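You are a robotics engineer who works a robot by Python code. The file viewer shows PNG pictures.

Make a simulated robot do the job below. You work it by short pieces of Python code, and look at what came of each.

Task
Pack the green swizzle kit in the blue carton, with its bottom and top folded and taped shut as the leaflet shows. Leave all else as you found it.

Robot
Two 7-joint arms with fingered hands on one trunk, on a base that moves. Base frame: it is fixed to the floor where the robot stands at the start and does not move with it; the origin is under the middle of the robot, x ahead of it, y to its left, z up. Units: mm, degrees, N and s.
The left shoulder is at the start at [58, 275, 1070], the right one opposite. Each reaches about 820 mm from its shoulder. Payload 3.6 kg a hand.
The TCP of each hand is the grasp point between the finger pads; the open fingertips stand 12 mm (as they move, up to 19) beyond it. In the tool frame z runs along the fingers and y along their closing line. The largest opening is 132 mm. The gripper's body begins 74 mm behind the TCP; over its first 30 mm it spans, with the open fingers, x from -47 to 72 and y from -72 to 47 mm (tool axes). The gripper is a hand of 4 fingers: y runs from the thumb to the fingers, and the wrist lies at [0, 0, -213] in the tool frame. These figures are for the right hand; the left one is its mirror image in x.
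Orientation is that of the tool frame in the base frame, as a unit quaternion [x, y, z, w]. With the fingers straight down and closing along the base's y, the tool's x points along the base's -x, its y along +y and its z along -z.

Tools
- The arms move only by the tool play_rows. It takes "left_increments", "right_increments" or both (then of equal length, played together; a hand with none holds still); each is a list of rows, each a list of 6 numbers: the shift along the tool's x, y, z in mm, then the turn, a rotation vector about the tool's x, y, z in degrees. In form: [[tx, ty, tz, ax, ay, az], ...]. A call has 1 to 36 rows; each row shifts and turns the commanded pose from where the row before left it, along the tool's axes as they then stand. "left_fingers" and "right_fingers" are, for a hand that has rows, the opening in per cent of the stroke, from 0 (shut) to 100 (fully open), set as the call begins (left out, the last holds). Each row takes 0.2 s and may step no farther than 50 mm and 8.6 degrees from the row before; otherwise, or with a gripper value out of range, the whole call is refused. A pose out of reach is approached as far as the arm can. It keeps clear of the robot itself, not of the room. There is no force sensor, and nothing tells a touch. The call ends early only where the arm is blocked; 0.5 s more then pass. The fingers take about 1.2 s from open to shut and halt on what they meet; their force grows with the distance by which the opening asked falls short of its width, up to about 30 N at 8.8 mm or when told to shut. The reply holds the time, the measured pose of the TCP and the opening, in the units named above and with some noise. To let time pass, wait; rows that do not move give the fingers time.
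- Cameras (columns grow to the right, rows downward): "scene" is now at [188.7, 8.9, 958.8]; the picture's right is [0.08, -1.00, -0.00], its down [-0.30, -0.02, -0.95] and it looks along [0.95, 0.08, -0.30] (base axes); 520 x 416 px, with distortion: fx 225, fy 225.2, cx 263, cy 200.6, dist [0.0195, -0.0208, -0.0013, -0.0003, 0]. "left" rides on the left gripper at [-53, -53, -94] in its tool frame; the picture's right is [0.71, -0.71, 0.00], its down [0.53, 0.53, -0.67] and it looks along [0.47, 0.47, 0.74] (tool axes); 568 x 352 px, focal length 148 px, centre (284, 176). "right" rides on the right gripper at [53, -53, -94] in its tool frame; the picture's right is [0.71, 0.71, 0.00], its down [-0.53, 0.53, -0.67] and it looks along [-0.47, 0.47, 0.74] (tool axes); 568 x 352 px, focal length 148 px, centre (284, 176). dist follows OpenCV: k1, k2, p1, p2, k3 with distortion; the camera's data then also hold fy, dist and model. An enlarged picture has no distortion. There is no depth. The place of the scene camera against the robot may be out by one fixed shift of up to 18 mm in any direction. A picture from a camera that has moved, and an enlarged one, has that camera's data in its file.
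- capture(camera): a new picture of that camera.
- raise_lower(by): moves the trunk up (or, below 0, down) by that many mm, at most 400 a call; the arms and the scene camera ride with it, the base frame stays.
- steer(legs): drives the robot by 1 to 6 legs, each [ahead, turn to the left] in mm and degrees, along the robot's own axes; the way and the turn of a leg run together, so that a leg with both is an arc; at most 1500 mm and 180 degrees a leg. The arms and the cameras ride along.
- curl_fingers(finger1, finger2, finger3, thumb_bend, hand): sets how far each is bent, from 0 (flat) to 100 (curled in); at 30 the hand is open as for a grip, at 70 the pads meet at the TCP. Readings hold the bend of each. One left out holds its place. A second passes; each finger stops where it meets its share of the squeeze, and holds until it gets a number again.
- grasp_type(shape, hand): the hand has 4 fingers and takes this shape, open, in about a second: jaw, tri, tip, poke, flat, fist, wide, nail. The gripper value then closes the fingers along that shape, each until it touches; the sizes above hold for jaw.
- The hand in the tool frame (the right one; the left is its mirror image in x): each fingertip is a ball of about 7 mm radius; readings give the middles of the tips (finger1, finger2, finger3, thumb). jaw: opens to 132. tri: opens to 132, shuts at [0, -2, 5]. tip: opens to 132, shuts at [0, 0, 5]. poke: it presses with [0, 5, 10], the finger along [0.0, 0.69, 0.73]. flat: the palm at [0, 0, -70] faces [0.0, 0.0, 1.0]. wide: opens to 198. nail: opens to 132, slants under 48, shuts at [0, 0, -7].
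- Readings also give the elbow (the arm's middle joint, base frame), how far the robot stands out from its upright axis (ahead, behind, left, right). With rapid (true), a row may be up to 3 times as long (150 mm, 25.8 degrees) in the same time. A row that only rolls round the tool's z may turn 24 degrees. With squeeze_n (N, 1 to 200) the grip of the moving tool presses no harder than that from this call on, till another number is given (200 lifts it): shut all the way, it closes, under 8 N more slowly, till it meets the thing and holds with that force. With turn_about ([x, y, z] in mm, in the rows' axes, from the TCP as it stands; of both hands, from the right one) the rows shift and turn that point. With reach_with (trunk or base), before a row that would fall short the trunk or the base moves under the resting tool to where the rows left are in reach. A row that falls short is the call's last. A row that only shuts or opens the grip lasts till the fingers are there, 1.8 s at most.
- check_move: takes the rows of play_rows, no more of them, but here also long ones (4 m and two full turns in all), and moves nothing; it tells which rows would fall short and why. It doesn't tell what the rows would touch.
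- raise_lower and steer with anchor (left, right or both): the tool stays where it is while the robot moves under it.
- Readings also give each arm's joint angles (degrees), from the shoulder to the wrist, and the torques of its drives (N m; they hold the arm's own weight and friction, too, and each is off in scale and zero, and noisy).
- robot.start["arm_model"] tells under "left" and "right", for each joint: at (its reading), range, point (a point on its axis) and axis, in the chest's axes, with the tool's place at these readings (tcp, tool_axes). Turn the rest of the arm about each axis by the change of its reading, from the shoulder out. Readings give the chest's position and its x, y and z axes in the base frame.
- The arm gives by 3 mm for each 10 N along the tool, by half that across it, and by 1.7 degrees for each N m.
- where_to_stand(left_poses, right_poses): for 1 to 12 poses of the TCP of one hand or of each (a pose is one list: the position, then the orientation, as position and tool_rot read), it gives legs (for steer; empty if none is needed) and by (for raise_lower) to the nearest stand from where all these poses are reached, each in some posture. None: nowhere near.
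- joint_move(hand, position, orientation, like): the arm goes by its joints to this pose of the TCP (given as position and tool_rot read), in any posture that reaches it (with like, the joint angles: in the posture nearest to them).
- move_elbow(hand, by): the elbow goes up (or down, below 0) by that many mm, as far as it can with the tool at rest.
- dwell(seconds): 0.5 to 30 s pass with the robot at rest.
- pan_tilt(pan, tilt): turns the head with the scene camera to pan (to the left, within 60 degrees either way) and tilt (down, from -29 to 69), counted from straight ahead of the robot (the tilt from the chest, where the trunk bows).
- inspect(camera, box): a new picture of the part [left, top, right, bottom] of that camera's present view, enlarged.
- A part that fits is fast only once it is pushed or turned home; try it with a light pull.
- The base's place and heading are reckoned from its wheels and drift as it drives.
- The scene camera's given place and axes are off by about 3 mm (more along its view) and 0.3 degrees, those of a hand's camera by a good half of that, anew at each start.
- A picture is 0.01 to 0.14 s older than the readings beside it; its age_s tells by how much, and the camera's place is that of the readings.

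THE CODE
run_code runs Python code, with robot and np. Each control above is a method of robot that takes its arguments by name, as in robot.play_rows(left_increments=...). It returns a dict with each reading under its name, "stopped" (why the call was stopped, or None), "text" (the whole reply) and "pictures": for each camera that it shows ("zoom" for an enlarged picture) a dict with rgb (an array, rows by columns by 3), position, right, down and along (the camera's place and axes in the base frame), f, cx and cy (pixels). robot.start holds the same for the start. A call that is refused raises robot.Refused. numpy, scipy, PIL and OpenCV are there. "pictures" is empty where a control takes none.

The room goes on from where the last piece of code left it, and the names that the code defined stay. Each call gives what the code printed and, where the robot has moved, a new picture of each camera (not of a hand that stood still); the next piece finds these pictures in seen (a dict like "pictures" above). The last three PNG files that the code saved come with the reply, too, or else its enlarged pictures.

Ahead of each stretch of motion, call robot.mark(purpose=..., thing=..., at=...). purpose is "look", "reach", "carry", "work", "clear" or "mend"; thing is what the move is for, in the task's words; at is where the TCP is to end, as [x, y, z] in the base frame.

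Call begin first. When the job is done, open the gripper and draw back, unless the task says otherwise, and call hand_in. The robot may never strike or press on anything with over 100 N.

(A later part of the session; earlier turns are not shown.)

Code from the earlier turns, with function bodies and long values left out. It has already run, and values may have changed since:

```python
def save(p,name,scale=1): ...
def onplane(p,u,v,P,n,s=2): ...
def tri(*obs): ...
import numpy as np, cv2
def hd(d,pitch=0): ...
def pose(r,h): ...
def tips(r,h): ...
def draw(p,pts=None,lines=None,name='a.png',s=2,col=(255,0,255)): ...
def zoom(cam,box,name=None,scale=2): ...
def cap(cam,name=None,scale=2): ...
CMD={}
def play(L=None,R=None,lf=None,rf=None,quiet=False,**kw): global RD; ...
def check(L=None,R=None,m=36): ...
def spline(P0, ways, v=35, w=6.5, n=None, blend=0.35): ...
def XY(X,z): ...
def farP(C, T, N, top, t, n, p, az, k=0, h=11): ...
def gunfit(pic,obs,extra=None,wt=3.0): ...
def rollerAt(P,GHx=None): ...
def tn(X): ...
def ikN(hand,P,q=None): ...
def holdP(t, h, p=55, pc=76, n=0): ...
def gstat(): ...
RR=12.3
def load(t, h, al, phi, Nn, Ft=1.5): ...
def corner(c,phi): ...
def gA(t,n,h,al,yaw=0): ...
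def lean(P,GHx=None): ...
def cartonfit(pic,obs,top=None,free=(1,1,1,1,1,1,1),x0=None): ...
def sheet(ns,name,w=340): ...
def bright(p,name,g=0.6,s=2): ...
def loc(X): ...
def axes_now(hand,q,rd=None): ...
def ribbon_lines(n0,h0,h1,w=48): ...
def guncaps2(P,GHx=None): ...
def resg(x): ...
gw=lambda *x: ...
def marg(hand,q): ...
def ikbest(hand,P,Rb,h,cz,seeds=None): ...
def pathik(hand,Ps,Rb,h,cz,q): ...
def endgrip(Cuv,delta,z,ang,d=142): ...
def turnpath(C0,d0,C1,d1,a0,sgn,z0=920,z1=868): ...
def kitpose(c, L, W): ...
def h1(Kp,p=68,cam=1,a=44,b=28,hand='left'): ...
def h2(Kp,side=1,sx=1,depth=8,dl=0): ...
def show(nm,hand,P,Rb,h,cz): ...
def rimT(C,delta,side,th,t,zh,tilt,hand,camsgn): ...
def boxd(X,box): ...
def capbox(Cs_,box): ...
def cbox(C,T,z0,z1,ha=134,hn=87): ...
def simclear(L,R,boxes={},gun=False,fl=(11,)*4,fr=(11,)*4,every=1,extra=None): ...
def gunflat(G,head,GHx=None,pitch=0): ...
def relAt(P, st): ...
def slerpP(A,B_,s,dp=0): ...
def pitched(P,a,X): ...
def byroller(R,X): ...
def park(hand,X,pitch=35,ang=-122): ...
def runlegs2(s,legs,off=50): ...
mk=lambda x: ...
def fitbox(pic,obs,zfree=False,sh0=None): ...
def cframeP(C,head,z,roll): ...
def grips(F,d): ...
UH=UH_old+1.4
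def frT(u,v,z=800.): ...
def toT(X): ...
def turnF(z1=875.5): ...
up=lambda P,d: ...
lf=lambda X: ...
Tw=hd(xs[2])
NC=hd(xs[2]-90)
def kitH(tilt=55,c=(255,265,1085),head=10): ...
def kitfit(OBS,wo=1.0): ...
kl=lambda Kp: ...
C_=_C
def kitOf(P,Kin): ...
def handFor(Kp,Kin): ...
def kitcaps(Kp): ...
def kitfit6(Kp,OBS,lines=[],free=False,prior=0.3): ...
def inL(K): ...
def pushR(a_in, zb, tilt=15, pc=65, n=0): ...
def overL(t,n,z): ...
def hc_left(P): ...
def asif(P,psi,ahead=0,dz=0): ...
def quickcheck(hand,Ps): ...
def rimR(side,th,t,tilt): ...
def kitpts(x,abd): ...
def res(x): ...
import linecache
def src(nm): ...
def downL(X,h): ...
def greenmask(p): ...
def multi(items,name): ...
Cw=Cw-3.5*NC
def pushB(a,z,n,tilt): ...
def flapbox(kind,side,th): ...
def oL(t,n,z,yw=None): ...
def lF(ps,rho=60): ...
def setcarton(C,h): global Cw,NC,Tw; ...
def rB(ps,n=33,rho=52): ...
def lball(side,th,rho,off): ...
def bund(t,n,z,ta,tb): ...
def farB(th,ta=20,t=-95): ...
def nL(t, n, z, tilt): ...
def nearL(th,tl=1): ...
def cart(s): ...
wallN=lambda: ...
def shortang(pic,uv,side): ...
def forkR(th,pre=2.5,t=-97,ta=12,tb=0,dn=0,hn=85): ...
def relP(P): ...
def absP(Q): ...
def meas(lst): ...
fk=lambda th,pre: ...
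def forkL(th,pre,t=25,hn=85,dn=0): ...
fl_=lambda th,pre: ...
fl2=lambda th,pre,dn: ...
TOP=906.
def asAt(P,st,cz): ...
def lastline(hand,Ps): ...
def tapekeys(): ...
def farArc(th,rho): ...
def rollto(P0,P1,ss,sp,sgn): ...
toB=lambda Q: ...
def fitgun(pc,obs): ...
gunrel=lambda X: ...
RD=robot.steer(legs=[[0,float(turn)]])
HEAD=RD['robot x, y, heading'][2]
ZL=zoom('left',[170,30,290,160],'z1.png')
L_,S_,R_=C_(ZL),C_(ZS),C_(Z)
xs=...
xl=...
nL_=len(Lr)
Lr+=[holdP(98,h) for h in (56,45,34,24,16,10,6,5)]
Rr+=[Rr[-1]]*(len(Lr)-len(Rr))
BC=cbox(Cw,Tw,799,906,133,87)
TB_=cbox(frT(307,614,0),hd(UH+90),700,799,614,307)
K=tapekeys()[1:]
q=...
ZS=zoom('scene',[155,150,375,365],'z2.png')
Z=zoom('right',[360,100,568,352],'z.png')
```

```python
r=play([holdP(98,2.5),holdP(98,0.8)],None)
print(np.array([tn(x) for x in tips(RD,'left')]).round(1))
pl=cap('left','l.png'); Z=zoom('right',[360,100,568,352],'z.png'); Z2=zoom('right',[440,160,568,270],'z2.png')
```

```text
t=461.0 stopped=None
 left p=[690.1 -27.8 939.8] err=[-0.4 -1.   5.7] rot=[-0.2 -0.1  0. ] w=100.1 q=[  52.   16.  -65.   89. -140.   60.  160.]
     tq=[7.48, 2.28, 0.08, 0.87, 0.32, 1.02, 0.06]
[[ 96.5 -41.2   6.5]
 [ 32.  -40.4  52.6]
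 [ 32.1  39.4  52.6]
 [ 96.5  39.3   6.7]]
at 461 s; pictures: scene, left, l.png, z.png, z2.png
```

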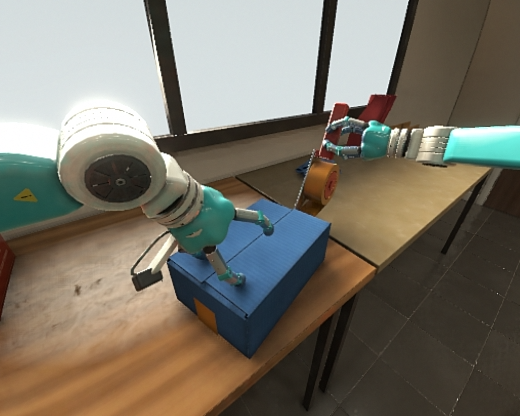

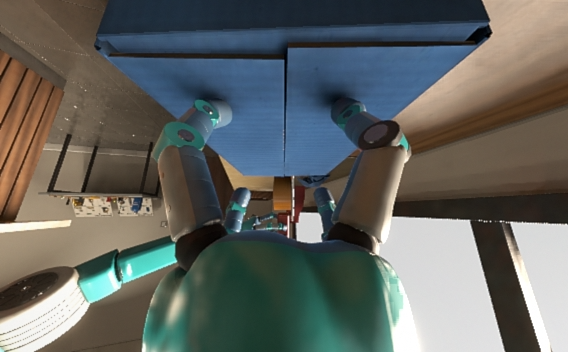

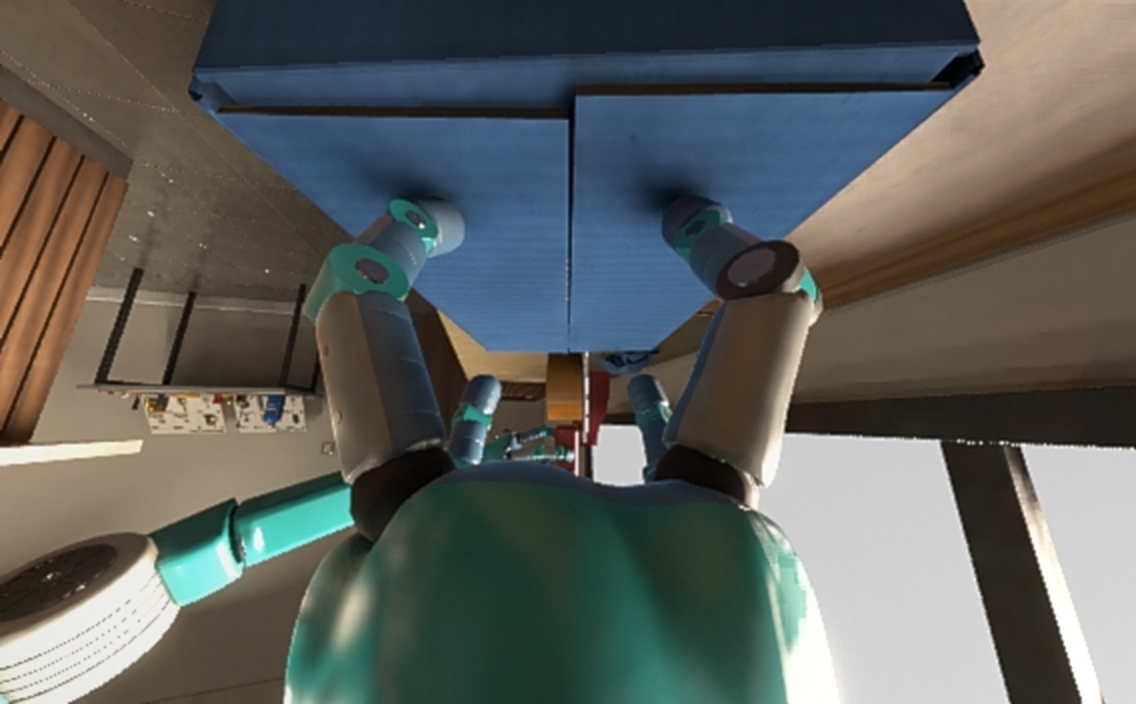

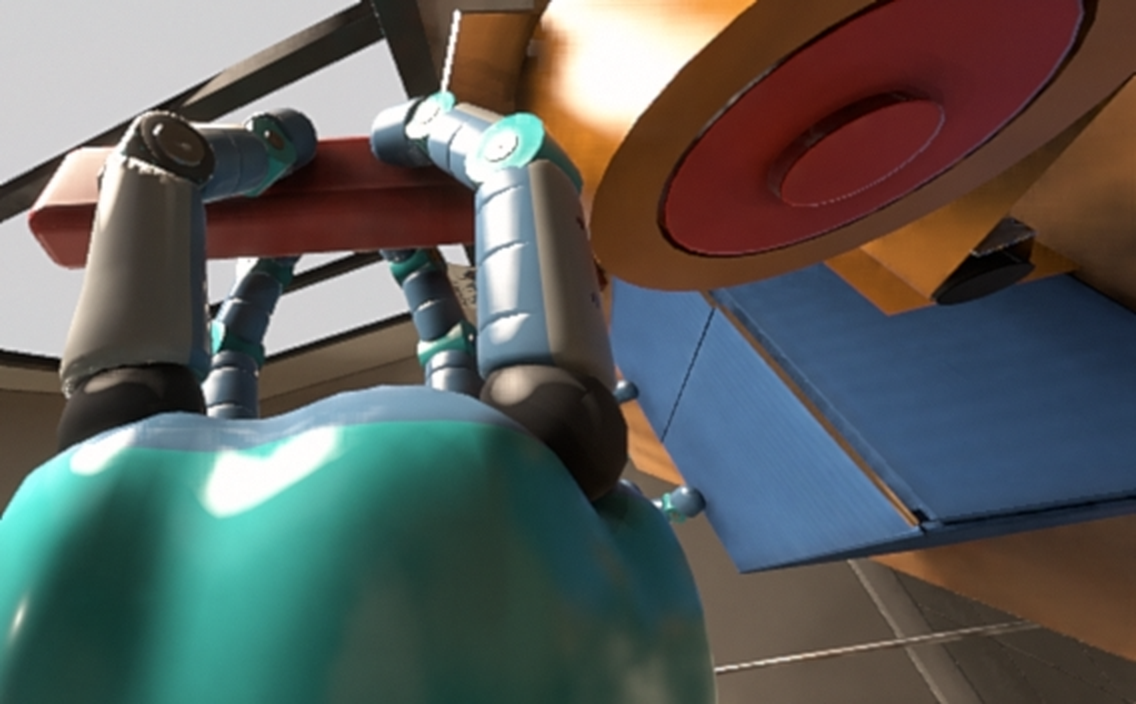

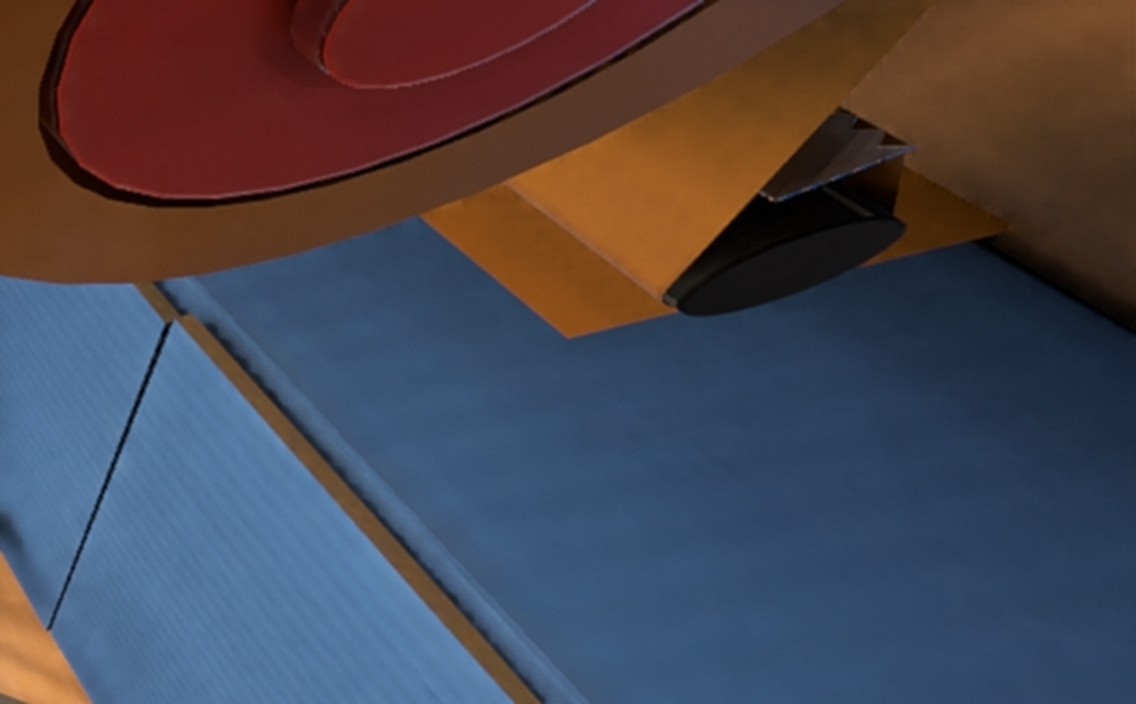

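```python
G1=gunfit(Z,{'hub':(862,153),'roller':(984,283),'blade':(1033,232),'plate':(456,12)}); GH=G1; gstat()
R2_,R_,PL_=C_(Z2),C_(Z),C_(pl)
m=meas([('seam right',R2_,(170,322),TOP),('seam left',R2_,(50,628),TOP),('near flap end a',R2_,(178,320),TOP),('near flap end b',R_,(915,527),TOP),('wall top a',R2_,(200,283),901),('wall top b',R2_,(580,695),901),('wall corner near',R_,(925,520),901),('wall bottom',R2_,(985,247),802),('wall bottom b',R2_,(1134,332),802),('near hinge left',R_,(742,572),TOP),
 ('L seam left',PL_,(571,120),TOP),('L seam right',PL_,(570,350),TOP),('L wall top near',PL_,(215,75),901),('L wall top far',PL_,(960,47),901),('L far flap end',PL_,(578,96),TOP),('L far flap end b',PL_,(945,90),TOP),('L near flap end',PL_,(565,119),TOP),('L near flap end b',PL_,(225,111),TOP)])
for tw in (-131,-133,-135): print(tw,[tn(onplane(R2_,*uv,Cw+tw*Tw,Tw)).round(1) for uv in ((570,338),(422,216),(1008,231))])
Rw=pose(RD,'right')[1]@GH[1]; ax=-Rw[:,2]; print('roller axis yaw,tilt',np.degrees(np.arctan2(ax@Tw,ax@NC)).round(1),np.degrees(np.arcsin(ax[2])).round(1),'lean',lean(pose(RD,'right')).round(1))
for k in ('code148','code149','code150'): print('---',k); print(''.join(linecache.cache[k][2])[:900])
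```

```text
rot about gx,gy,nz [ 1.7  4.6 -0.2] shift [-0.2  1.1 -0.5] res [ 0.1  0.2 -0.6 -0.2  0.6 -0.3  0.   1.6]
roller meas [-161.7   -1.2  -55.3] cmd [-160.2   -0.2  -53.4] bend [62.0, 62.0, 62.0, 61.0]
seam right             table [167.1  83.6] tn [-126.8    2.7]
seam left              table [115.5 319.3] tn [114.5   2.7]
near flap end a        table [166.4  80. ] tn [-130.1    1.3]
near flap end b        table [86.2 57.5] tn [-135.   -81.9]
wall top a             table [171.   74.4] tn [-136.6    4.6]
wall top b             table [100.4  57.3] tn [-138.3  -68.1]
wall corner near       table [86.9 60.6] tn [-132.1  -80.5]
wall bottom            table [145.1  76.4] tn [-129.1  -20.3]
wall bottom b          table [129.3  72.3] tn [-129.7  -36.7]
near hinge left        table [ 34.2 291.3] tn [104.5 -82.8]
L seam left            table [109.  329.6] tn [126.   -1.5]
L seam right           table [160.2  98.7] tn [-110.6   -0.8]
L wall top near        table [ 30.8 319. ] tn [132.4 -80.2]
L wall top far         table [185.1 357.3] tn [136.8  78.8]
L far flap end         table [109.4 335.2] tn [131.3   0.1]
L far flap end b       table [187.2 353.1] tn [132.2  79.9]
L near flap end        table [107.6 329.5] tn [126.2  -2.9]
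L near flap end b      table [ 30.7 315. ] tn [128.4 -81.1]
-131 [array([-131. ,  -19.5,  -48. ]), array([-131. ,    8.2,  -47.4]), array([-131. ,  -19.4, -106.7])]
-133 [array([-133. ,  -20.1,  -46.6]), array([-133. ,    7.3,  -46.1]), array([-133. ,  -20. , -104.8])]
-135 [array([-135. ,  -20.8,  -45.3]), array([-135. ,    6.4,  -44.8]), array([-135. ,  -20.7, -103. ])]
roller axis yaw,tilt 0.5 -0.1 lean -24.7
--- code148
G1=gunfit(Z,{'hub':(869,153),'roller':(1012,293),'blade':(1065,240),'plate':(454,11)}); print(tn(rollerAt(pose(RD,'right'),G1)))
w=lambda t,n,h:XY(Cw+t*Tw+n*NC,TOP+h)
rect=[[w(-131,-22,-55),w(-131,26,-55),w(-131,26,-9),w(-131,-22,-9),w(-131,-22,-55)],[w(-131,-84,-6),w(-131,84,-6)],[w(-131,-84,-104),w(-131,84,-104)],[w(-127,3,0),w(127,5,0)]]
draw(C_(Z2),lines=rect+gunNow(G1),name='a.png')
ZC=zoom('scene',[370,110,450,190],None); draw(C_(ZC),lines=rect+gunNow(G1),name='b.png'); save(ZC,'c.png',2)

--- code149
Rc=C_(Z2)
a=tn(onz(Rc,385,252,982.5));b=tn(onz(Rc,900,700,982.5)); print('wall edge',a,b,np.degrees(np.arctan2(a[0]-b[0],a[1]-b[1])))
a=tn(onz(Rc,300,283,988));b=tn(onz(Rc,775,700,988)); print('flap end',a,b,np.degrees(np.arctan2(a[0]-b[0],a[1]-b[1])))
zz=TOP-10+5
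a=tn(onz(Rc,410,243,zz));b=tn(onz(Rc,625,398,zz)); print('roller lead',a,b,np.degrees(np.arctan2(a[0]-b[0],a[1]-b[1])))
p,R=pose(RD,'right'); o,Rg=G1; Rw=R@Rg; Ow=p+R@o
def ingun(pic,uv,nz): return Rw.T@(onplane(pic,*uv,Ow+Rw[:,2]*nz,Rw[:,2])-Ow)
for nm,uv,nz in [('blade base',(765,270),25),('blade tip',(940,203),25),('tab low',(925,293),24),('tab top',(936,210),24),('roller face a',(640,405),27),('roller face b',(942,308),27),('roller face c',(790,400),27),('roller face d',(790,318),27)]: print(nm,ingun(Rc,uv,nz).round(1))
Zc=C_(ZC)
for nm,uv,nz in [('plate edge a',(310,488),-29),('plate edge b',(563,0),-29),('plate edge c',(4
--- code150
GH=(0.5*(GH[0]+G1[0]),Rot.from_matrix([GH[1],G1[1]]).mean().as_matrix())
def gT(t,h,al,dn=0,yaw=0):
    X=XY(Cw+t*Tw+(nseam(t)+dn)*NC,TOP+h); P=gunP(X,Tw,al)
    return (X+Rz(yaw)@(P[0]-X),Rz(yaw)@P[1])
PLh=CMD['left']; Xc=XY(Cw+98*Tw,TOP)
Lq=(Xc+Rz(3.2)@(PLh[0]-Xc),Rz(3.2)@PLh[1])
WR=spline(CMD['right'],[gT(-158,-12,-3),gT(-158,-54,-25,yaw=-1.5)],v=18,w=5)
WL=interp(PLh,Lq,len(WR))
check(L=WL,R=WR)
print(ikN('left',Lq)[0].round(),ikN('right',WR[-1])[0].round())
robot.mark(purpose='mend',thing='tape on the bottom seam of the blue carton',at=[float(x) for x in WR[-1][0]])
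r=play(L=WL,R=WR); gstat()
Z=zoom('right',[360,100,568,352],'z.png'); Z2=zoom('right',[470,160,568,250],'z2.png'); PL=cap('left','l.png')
at 461 s; pictures: none, as the robot has not moved
```

```python
NS=3.5; YW0=1.2
tqR0=np.array(RD['right_joint torques'])
Rr=[gA(t,n,-53,-25,y) for t,n,y in ((-152,2.5,0.6),(-144,4.5,YW0),(-138,5,YW0),(-133,5,YW0),(-131,5,YW0),(-131,5,YW0))]+[gA(-130.5,5,h,-25,YW0) for h in (-46,-37,-28,-19,-10)]
robot.mark(purpose='work',thing='tape on the top seam of the blue carton',at=[float(v) for v in Rr[-1][0].round()])
r=play(None,Rr); gstat(); print((np.array(RD['right_joint torques'])-tqR0).round(1))
Z=zoom('right',[360,100,568,352],'z.png'); Z2=zoom('right',[440,160,568,270],'z2.png'); pl=cap('left','l.png')
```

```text
t=463.7 stopped=None
 right p=[ 855.6 -302.1 1074.1] err=[ 1.5 -3.2 -1.9] rot=[-1.3 -0.7 -0.1] w=30.3 q=[ 37.  50. -38.  65. -18.  30. -35.]
     tq=[13.04, 10.1, 5.71, 4.29, 0.9, 0.82, 0.46]
roller meas [-138.8    4.8  -14.9] cmd [-130.5    5.   -10. ] bend [62.0, 63.0, 62.0, 61.0]
[-0.6 -2.7  0.5  1.2  0.2  0.4  0.4]
at 464 s; pictures: scene, right, z.png, z2.png, l.png
```

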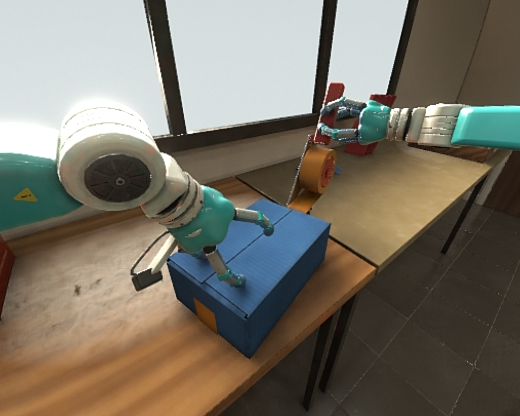

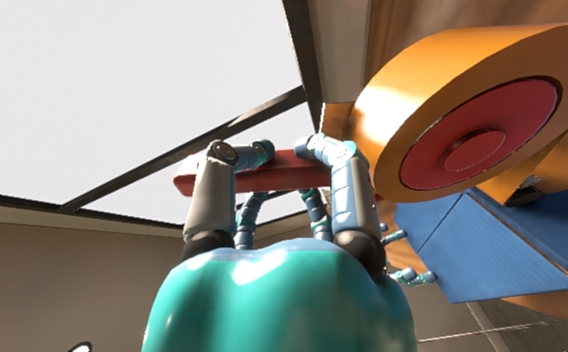

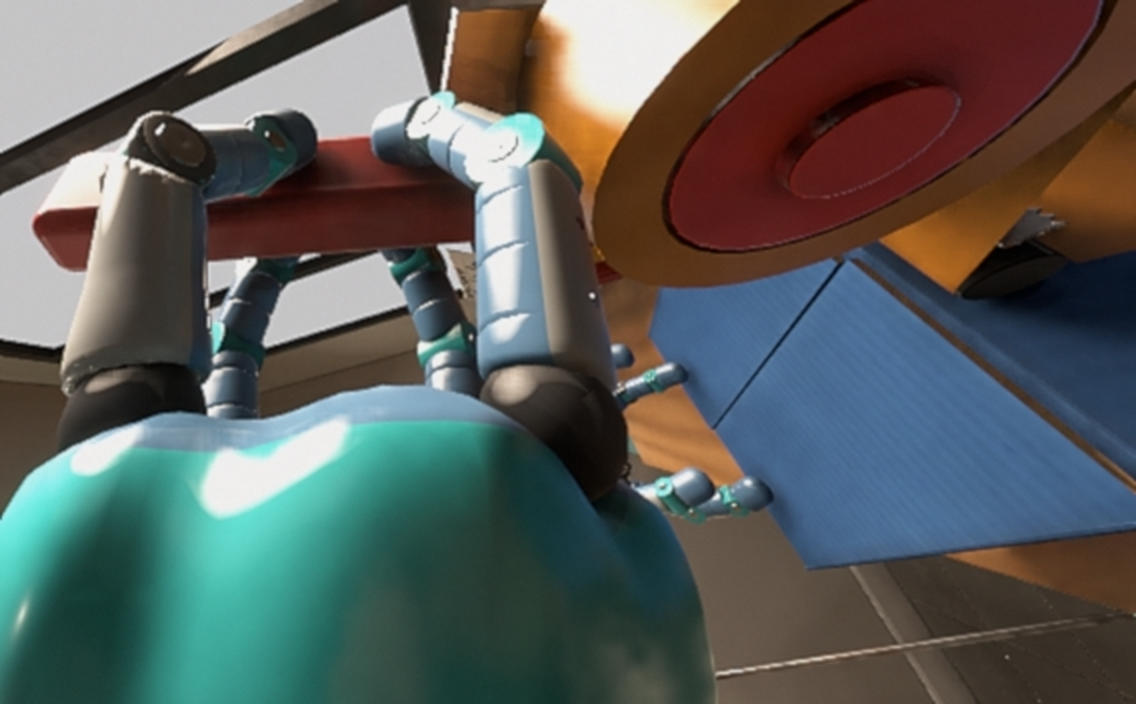

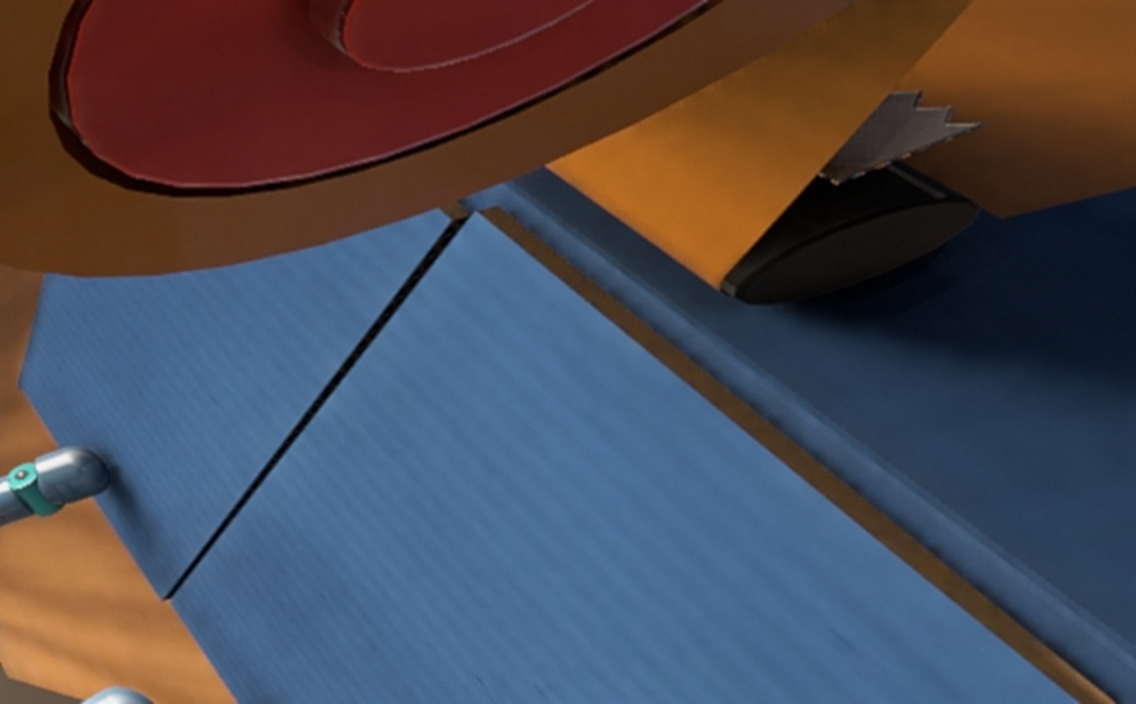

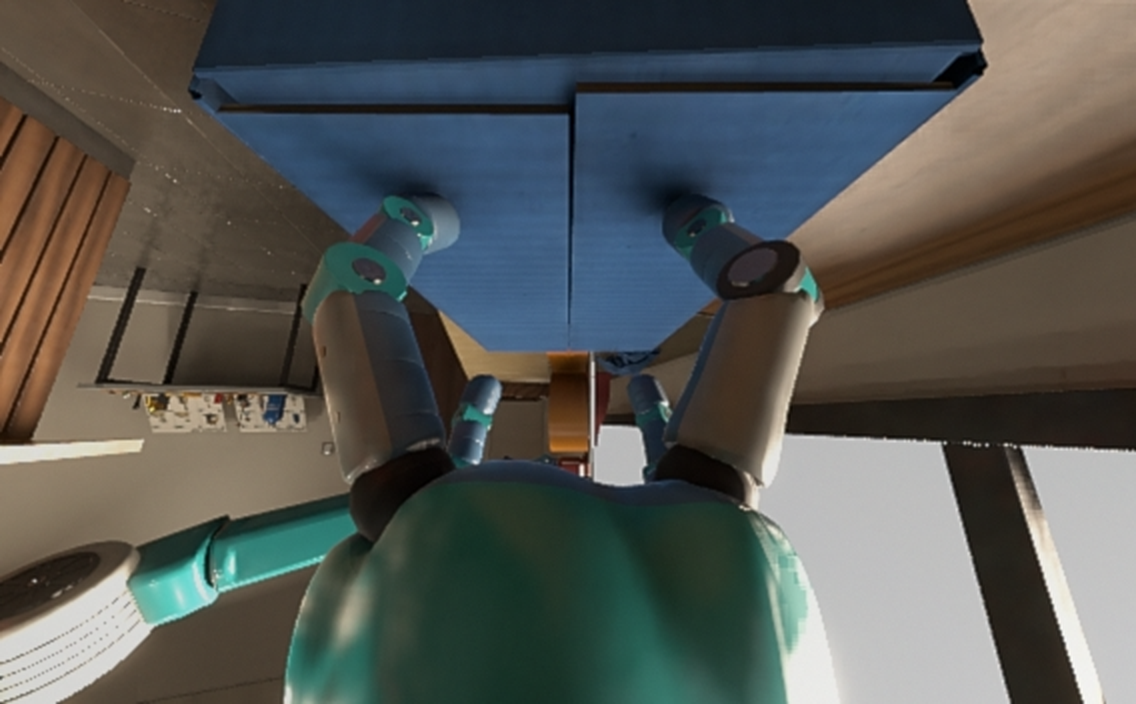

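```python
G1=gunfit(Z,{'hub':(873,141),'roller':(1017,276),'blade':(1066,222),'plate':(453,8)}); print('roller',tn(rollerAt(pose(RD,'right'),G1)).round(1))
R2_=C_(Z2)
for uv in ((1000,218),(1134,188),(985,210)): print(tn(onplane(R2_,*uv,Cw-131.5*Tw,Tw)).round(1))
Z3=zoom('right',[515,165,568,220],None); bright(Z3,'z3.png')
w=lambda t,n,h:XY(Cw+t*Tw+n*NC,TOP+h)
draw(C_(Z3),lines=[[w(-131.5,-20,-105),w(-131.5,-20,0)],[w(-131.5,-20,-47),w(-131.5,28,-47)],[w(-131.5,-20,-30),w(-131.5,28,-30)],[w(-131.5,-20,-15),w(-131.5,28,-15)]],name='a.png')
ZS=zoom('scene',[280,170,340,225],'z2.png')
```

```text
rot about gx,gy,nz [1.7 3.7 1.5] shift [0.4 1.  0. ] res [-0.5  0.  -1.1  0.   1.2 -0.2 -0.1  1. ]
roller [-144.3    0.9  -18.8]
[-131.5  -20.2  -47.4]
[-131.5  -20.5  -62. ]
[-131.5  -18.7  -47.3]
at 464 s; pictures: z3.png, a.png, z2.png
```

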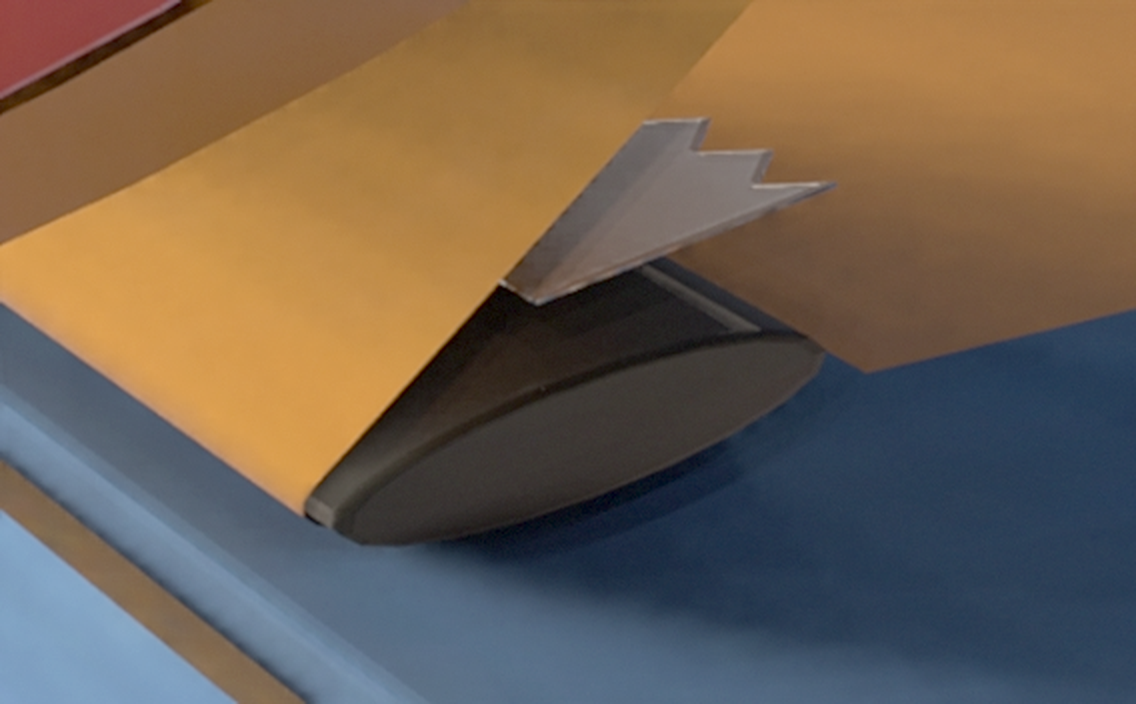

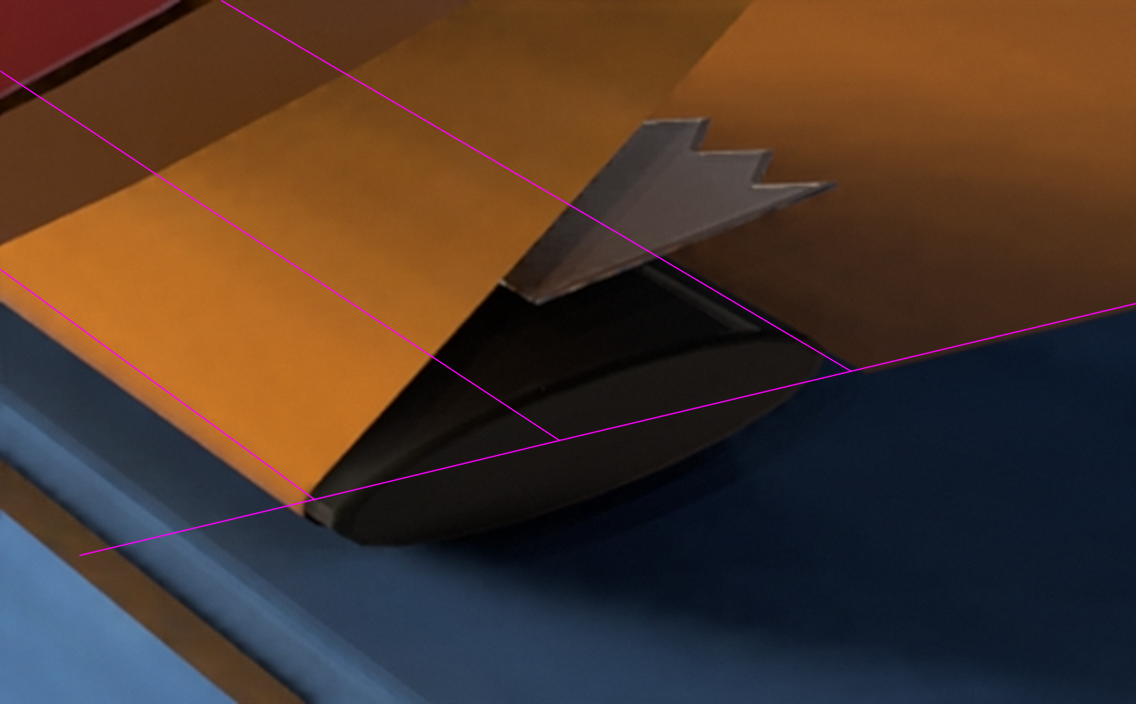

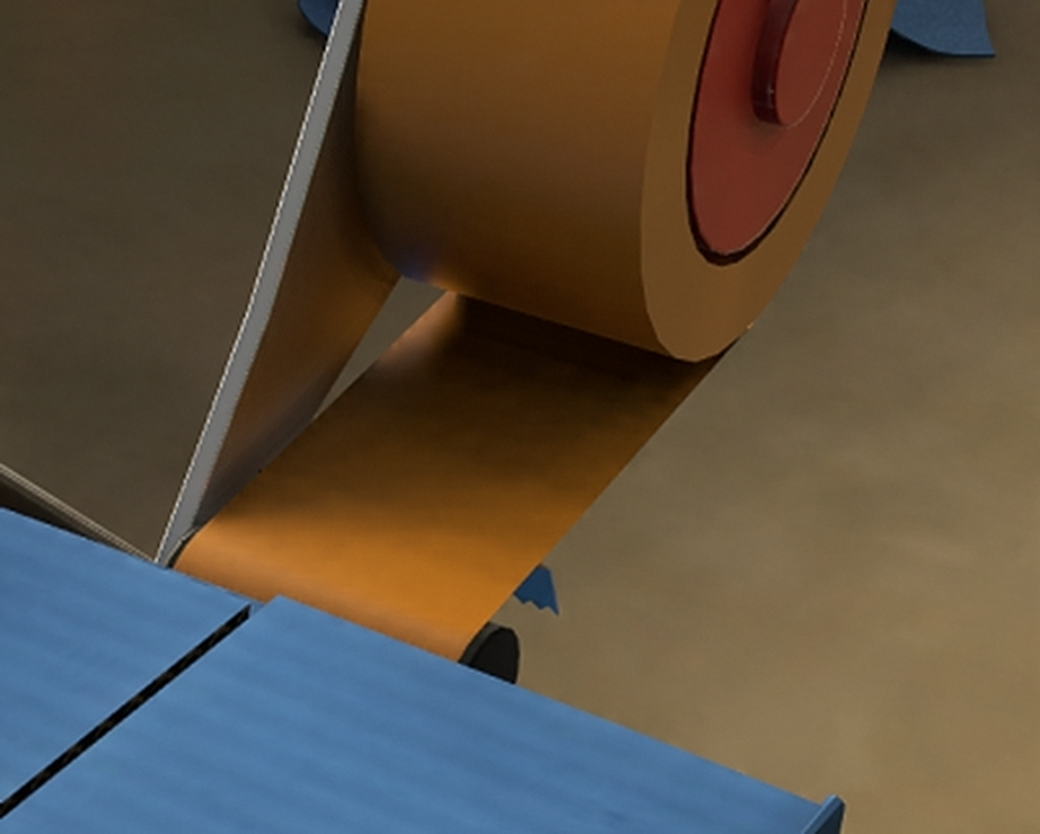

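```python
K=[load(-143.8,-9,-24,0,6.5)]+[load(*corner(c,ph),al,ph,n) for c,ph,al,n in [((-131.5,-4.5),18,-21,6.5),((-130.3,-2.5),40,-17,7),((-129,-0.5),60,-13,8),((-127.5,-0.3),80,-9,10)]]+[load(t,RR-0.3,al,90,12) for t,al in [(-121,-5),(-113,0),(-103,5),(-92,9)]]
print(np.round(K,1))
yaws=np.linspace(YW0,0,len(K)); ns=np.linspace(6,7.5,len(K))
Rr=[gA(t,n,h,al,y) for (t,h,al),y,n in zip(K,yaws,ns)]
r=play(None,Rr[:3]); gstat()
Z3=zoom('right',[480,150,568,240],None); bright(Z3,'z3.png')
```

```text
[[-131.9   -1.9  -24. ]
 [-132.3    4.6  -21. ]
 [-130.8    8.3  -17. ]
 [-129.2   10.7  -13. ]
 [-128.7    9.8   -9. ]
 [-123.4    8.7   -5. ]
 [-113.4    9.3    0. ]
 [-101.3    9.5    5. ]
 [ -88.6    9.3    9. ]]
t=464.8 stopped=None
 right p=[ 841.8 -277.5 1107.3] err=[ 0.3 -1.3 -1.8] rot=[-0.2 -0.4 -0.2] w=30.4 q=[ 35.  55. -38.  78. -20.  20. -35.]
     tq=[12.57, 10.65, 6.2, 3.19, 0.52, 0.42, 0.21]
roller meas [-133.3    7.     5.9] cmd [-130.8    6.4    8.3] bend [62.0, 63.0, 62.0, 61.0]
at 465 s; pictures: scene, right, z3.png
```

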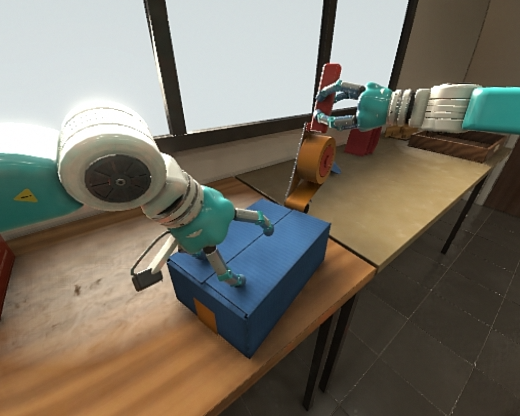

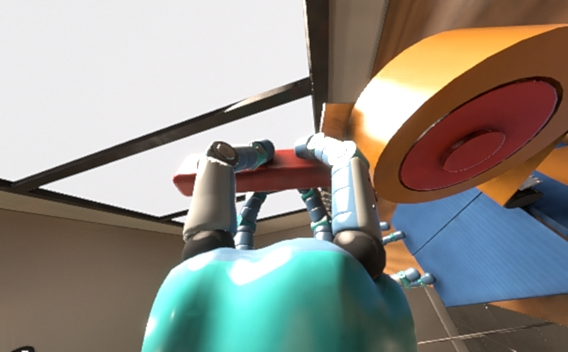

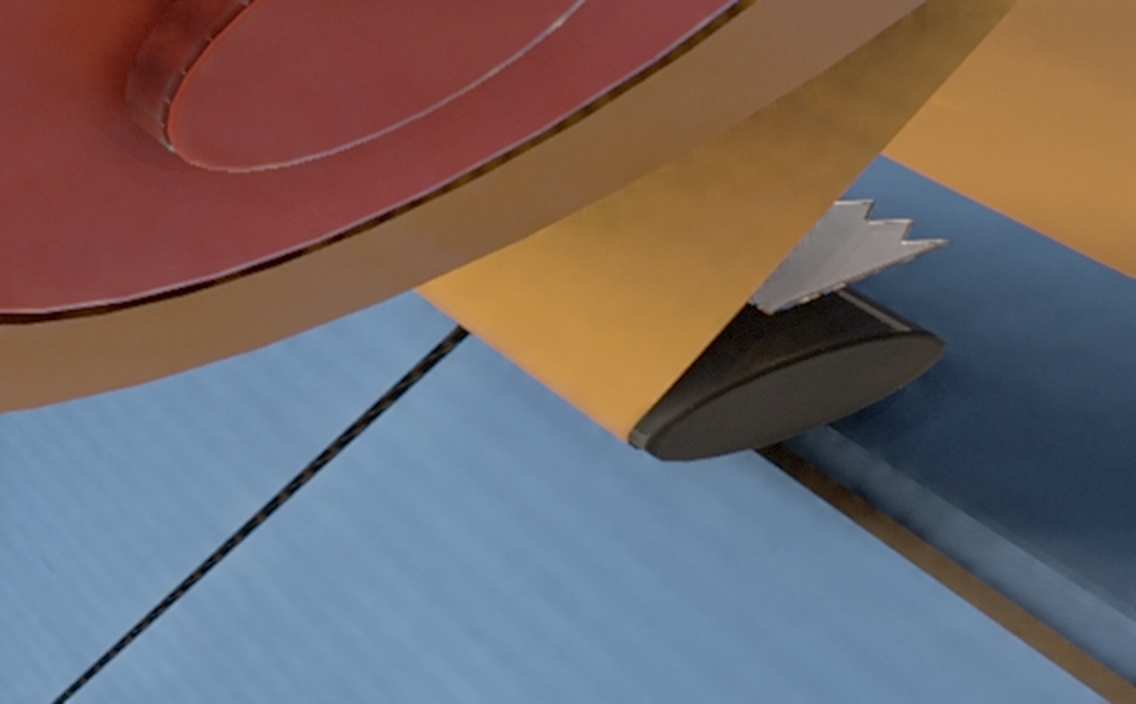

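```python
R3_=C_(Z3)
for uv in ((944,345),(850,287),(860,410),(885,155),(1134,277),(830,425),(800,305)): print(uv,tn(onplane(R3_,*uv,Cw-131.5*Tw,Tw)).round(1))
Z4=zoom('right',[525,165,568,215],None); bright(Z4,'z4.png',0.45)
ZS=zoom('scene',[278,180,322,220],'z2.png'); ZL=zoom('left',[260,160,310,205],'z1.png')
Z=zoom('right',[360,100,568,352],None); save(Z,'zz.png',2)
```

```text
(944, 345) [-131.5  -18.   -26. ]
(850, 287) [-131.5   -8.8  -26.3]
(860, 410) [-131.5  -23.5  -11.5]
(885, 155) [-131.5    7.7  -47.9]
(1134, 277) [-131.5  -14.6  -49. ]
(830, 425) [-131.5  -24.5   -7.4]
(800, 305) [-131.5   -9.8  -19.9]
at 465 s; pictures: z2.png, z1.png, zz.png
```

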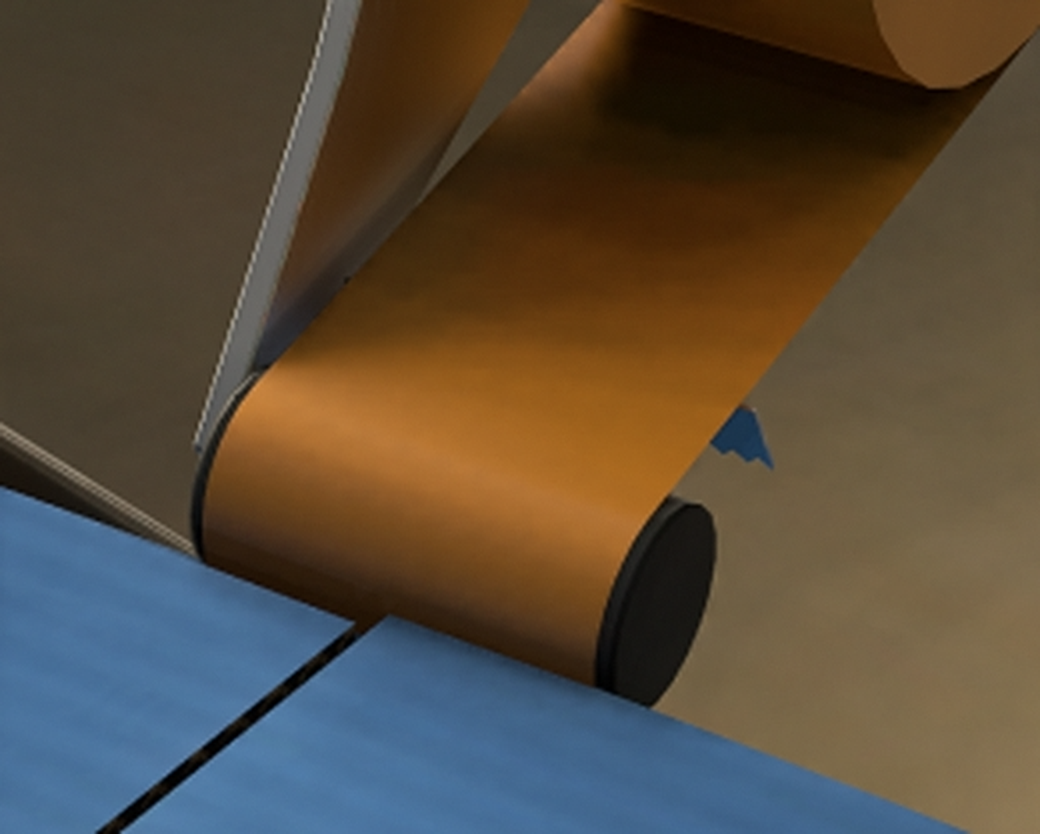

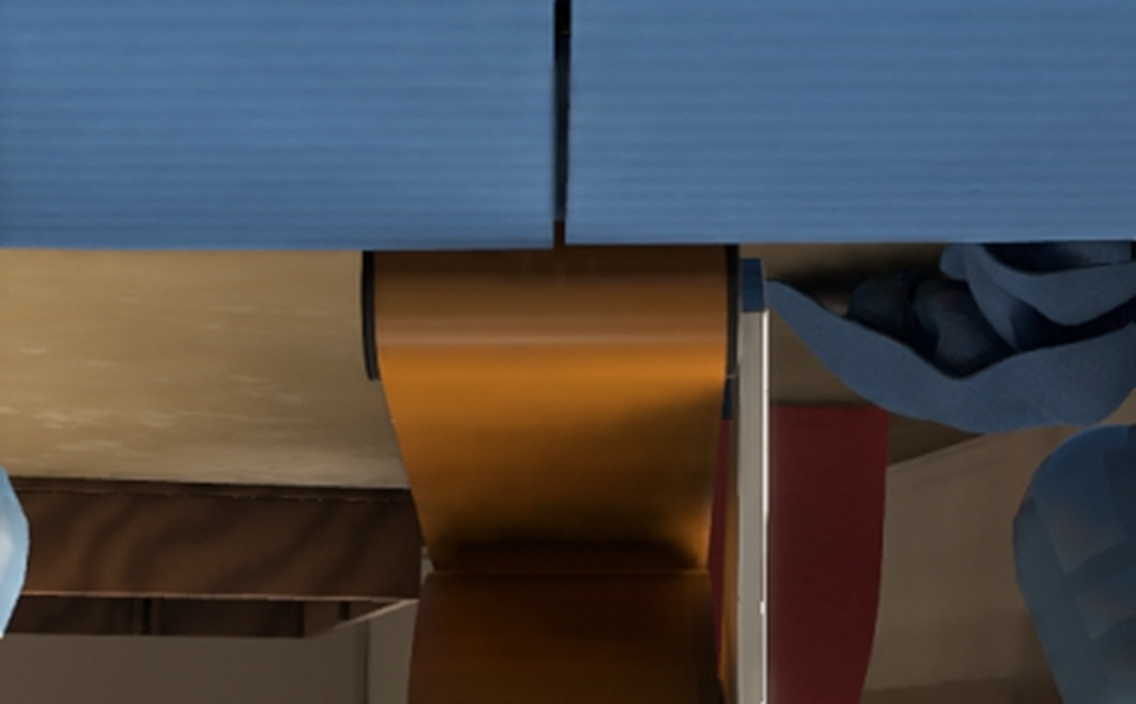

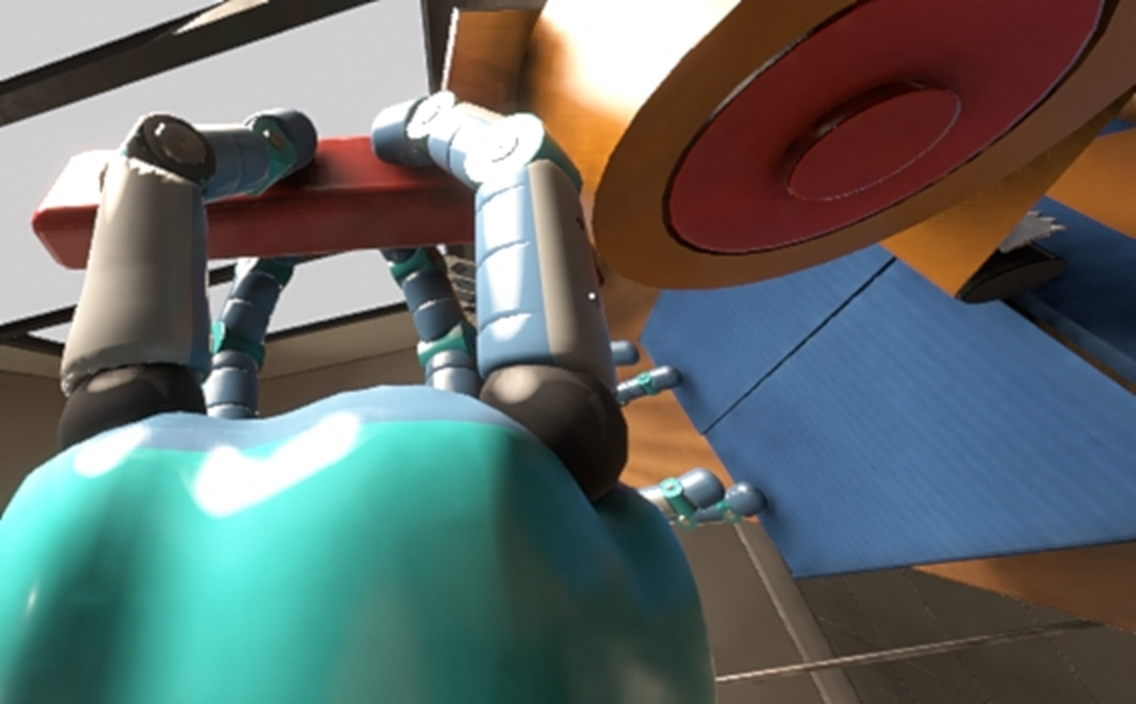

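```python
for n in ['gA','load','corner','topK','gstat','rollerAt','lean','byroller','play','holdP','farP','gunfit','zoom','bright']:
    try:
        src(n)
    except Exception as e:
        print(n,e)
```

```text
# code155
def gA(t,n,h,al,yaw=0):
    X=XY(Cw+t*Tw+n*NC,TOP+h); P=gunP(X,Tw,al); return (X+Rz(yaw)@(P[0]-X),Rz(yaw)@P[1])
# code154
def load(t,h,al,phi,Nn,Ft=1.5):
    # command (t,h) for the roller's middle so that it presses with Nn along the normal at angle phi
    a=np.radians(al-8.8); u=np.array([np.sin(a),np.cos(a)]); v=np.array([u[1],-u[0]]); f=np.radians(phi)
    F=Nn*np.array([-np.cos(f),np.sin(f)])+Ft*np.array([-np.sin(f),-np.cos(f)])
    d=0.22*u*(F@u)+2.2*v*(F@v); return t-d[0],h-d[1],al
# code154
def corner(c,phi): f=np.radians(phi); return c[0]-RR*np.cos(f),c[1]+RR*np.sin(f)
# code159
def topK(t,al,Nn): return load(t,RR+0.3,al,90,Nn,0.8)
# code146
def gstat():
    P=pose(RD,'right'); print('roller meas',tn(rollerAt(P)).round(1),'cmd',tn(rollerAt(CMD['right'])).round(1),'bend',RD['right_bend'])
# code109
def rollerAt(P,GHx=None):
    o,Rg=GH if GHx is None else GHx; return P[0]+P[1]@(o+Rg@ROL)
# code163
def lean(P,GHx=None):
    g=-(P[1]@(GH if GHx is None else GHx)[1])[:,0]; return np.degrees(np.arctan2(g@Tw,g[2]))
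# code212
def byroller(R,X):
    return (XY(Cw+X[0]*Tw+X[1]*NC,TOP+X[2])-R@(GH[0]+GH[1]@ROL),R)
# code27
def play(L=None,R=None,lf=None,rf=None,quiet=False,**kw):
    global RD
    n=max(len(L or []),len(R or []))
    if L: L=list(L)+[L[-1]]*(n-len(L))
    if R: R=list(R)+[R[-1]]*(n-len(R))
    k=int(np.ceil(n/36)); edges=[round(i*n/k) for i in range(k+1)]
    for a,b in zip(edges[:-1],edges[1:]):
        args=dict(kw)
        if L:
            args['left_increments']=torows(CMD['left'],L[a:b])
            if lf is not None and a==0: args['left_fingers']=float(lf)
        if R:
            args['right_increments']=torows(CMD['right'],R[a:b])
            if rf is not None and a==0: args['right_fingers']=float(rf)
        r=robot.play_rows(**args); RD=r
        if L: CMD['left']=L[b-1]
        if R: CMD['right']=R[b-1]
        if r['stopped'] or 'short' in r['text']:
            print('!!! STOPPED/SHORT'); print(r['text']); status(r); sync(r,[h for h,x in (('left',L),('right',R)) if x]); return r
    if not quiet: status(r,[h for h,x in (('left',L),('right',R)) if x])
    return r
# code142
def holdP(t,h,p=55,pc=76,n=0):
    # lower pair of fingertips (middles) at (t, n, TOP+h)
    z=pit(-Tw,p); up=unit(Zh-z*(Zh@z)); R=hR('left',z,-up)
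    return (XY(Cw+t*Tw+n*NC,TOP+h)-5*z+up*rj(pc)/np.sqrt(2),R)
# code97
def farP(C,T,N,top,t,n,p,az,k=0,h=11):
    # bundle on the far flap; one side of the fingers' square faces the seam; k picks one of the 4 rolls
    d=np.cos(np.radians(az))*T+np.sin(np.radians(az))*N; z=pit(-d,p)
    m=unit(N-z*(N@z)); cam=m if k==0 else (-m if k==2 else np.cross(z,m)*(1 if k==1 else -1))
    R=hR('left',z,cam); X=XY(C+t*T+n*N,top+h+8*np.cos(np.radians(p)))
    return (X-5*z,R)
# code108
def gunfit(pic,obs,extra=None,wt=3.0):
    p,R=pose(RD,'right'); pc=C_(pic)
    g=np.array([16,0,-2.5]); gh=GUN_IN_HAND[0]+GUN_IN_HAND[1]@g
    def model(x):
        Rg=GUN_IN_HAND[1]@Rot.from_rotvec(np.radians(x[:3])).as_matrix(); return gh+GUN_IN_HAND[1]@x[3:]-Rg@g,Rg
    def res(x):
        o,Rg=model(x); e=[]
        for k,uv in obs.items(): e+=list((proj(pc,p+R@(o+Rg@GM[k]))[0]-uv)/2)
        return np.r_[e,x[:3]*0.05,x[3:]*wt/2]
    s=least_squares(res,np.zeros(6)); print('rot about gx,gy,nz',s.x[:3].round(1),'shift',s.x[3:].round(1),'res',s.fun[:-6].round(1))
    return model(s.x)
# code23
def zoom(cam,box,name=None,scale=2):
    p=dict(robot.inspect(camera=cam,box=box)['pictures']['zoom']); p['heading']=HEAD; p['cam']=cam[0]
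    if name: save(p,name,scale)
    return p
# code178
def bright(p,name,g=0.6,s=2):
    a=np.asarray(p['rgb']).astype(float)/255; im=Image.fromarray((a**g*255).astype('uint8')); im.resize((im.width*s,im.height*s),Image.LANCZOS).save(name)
at 465 s; pictures: none, as the robot has not moved
```

```python
gstat(); print(lean(pose(RD,'right')))
S=robot.capture(camera='scene')['pictures']['scene']; S=dict(S); S['heading']=HEAD; S['cam']='s'
bright(S,'s.png',0.8)
Rp=robot.capture(camera='right')['pictures']['right']; Rp=dict(Rp); Rp['heading']=HEAD; Rp['cam']='r'
bright(Rp,'r.png',0.7)
Z=zoom('right',[420,170,568,290]); bright(Z,'z.png',0.6)
print(Z['rgb'].shape)
```

```text
roller meas [-133.3    7.     5.9] cmd [-130.8    6.4    8.3] bend [62.0, 63.0, 62.0, 61.0]
-16.6361712334333
(352, 568, 3)
at 465 s; pictures: s.png, r.png, z.png
```

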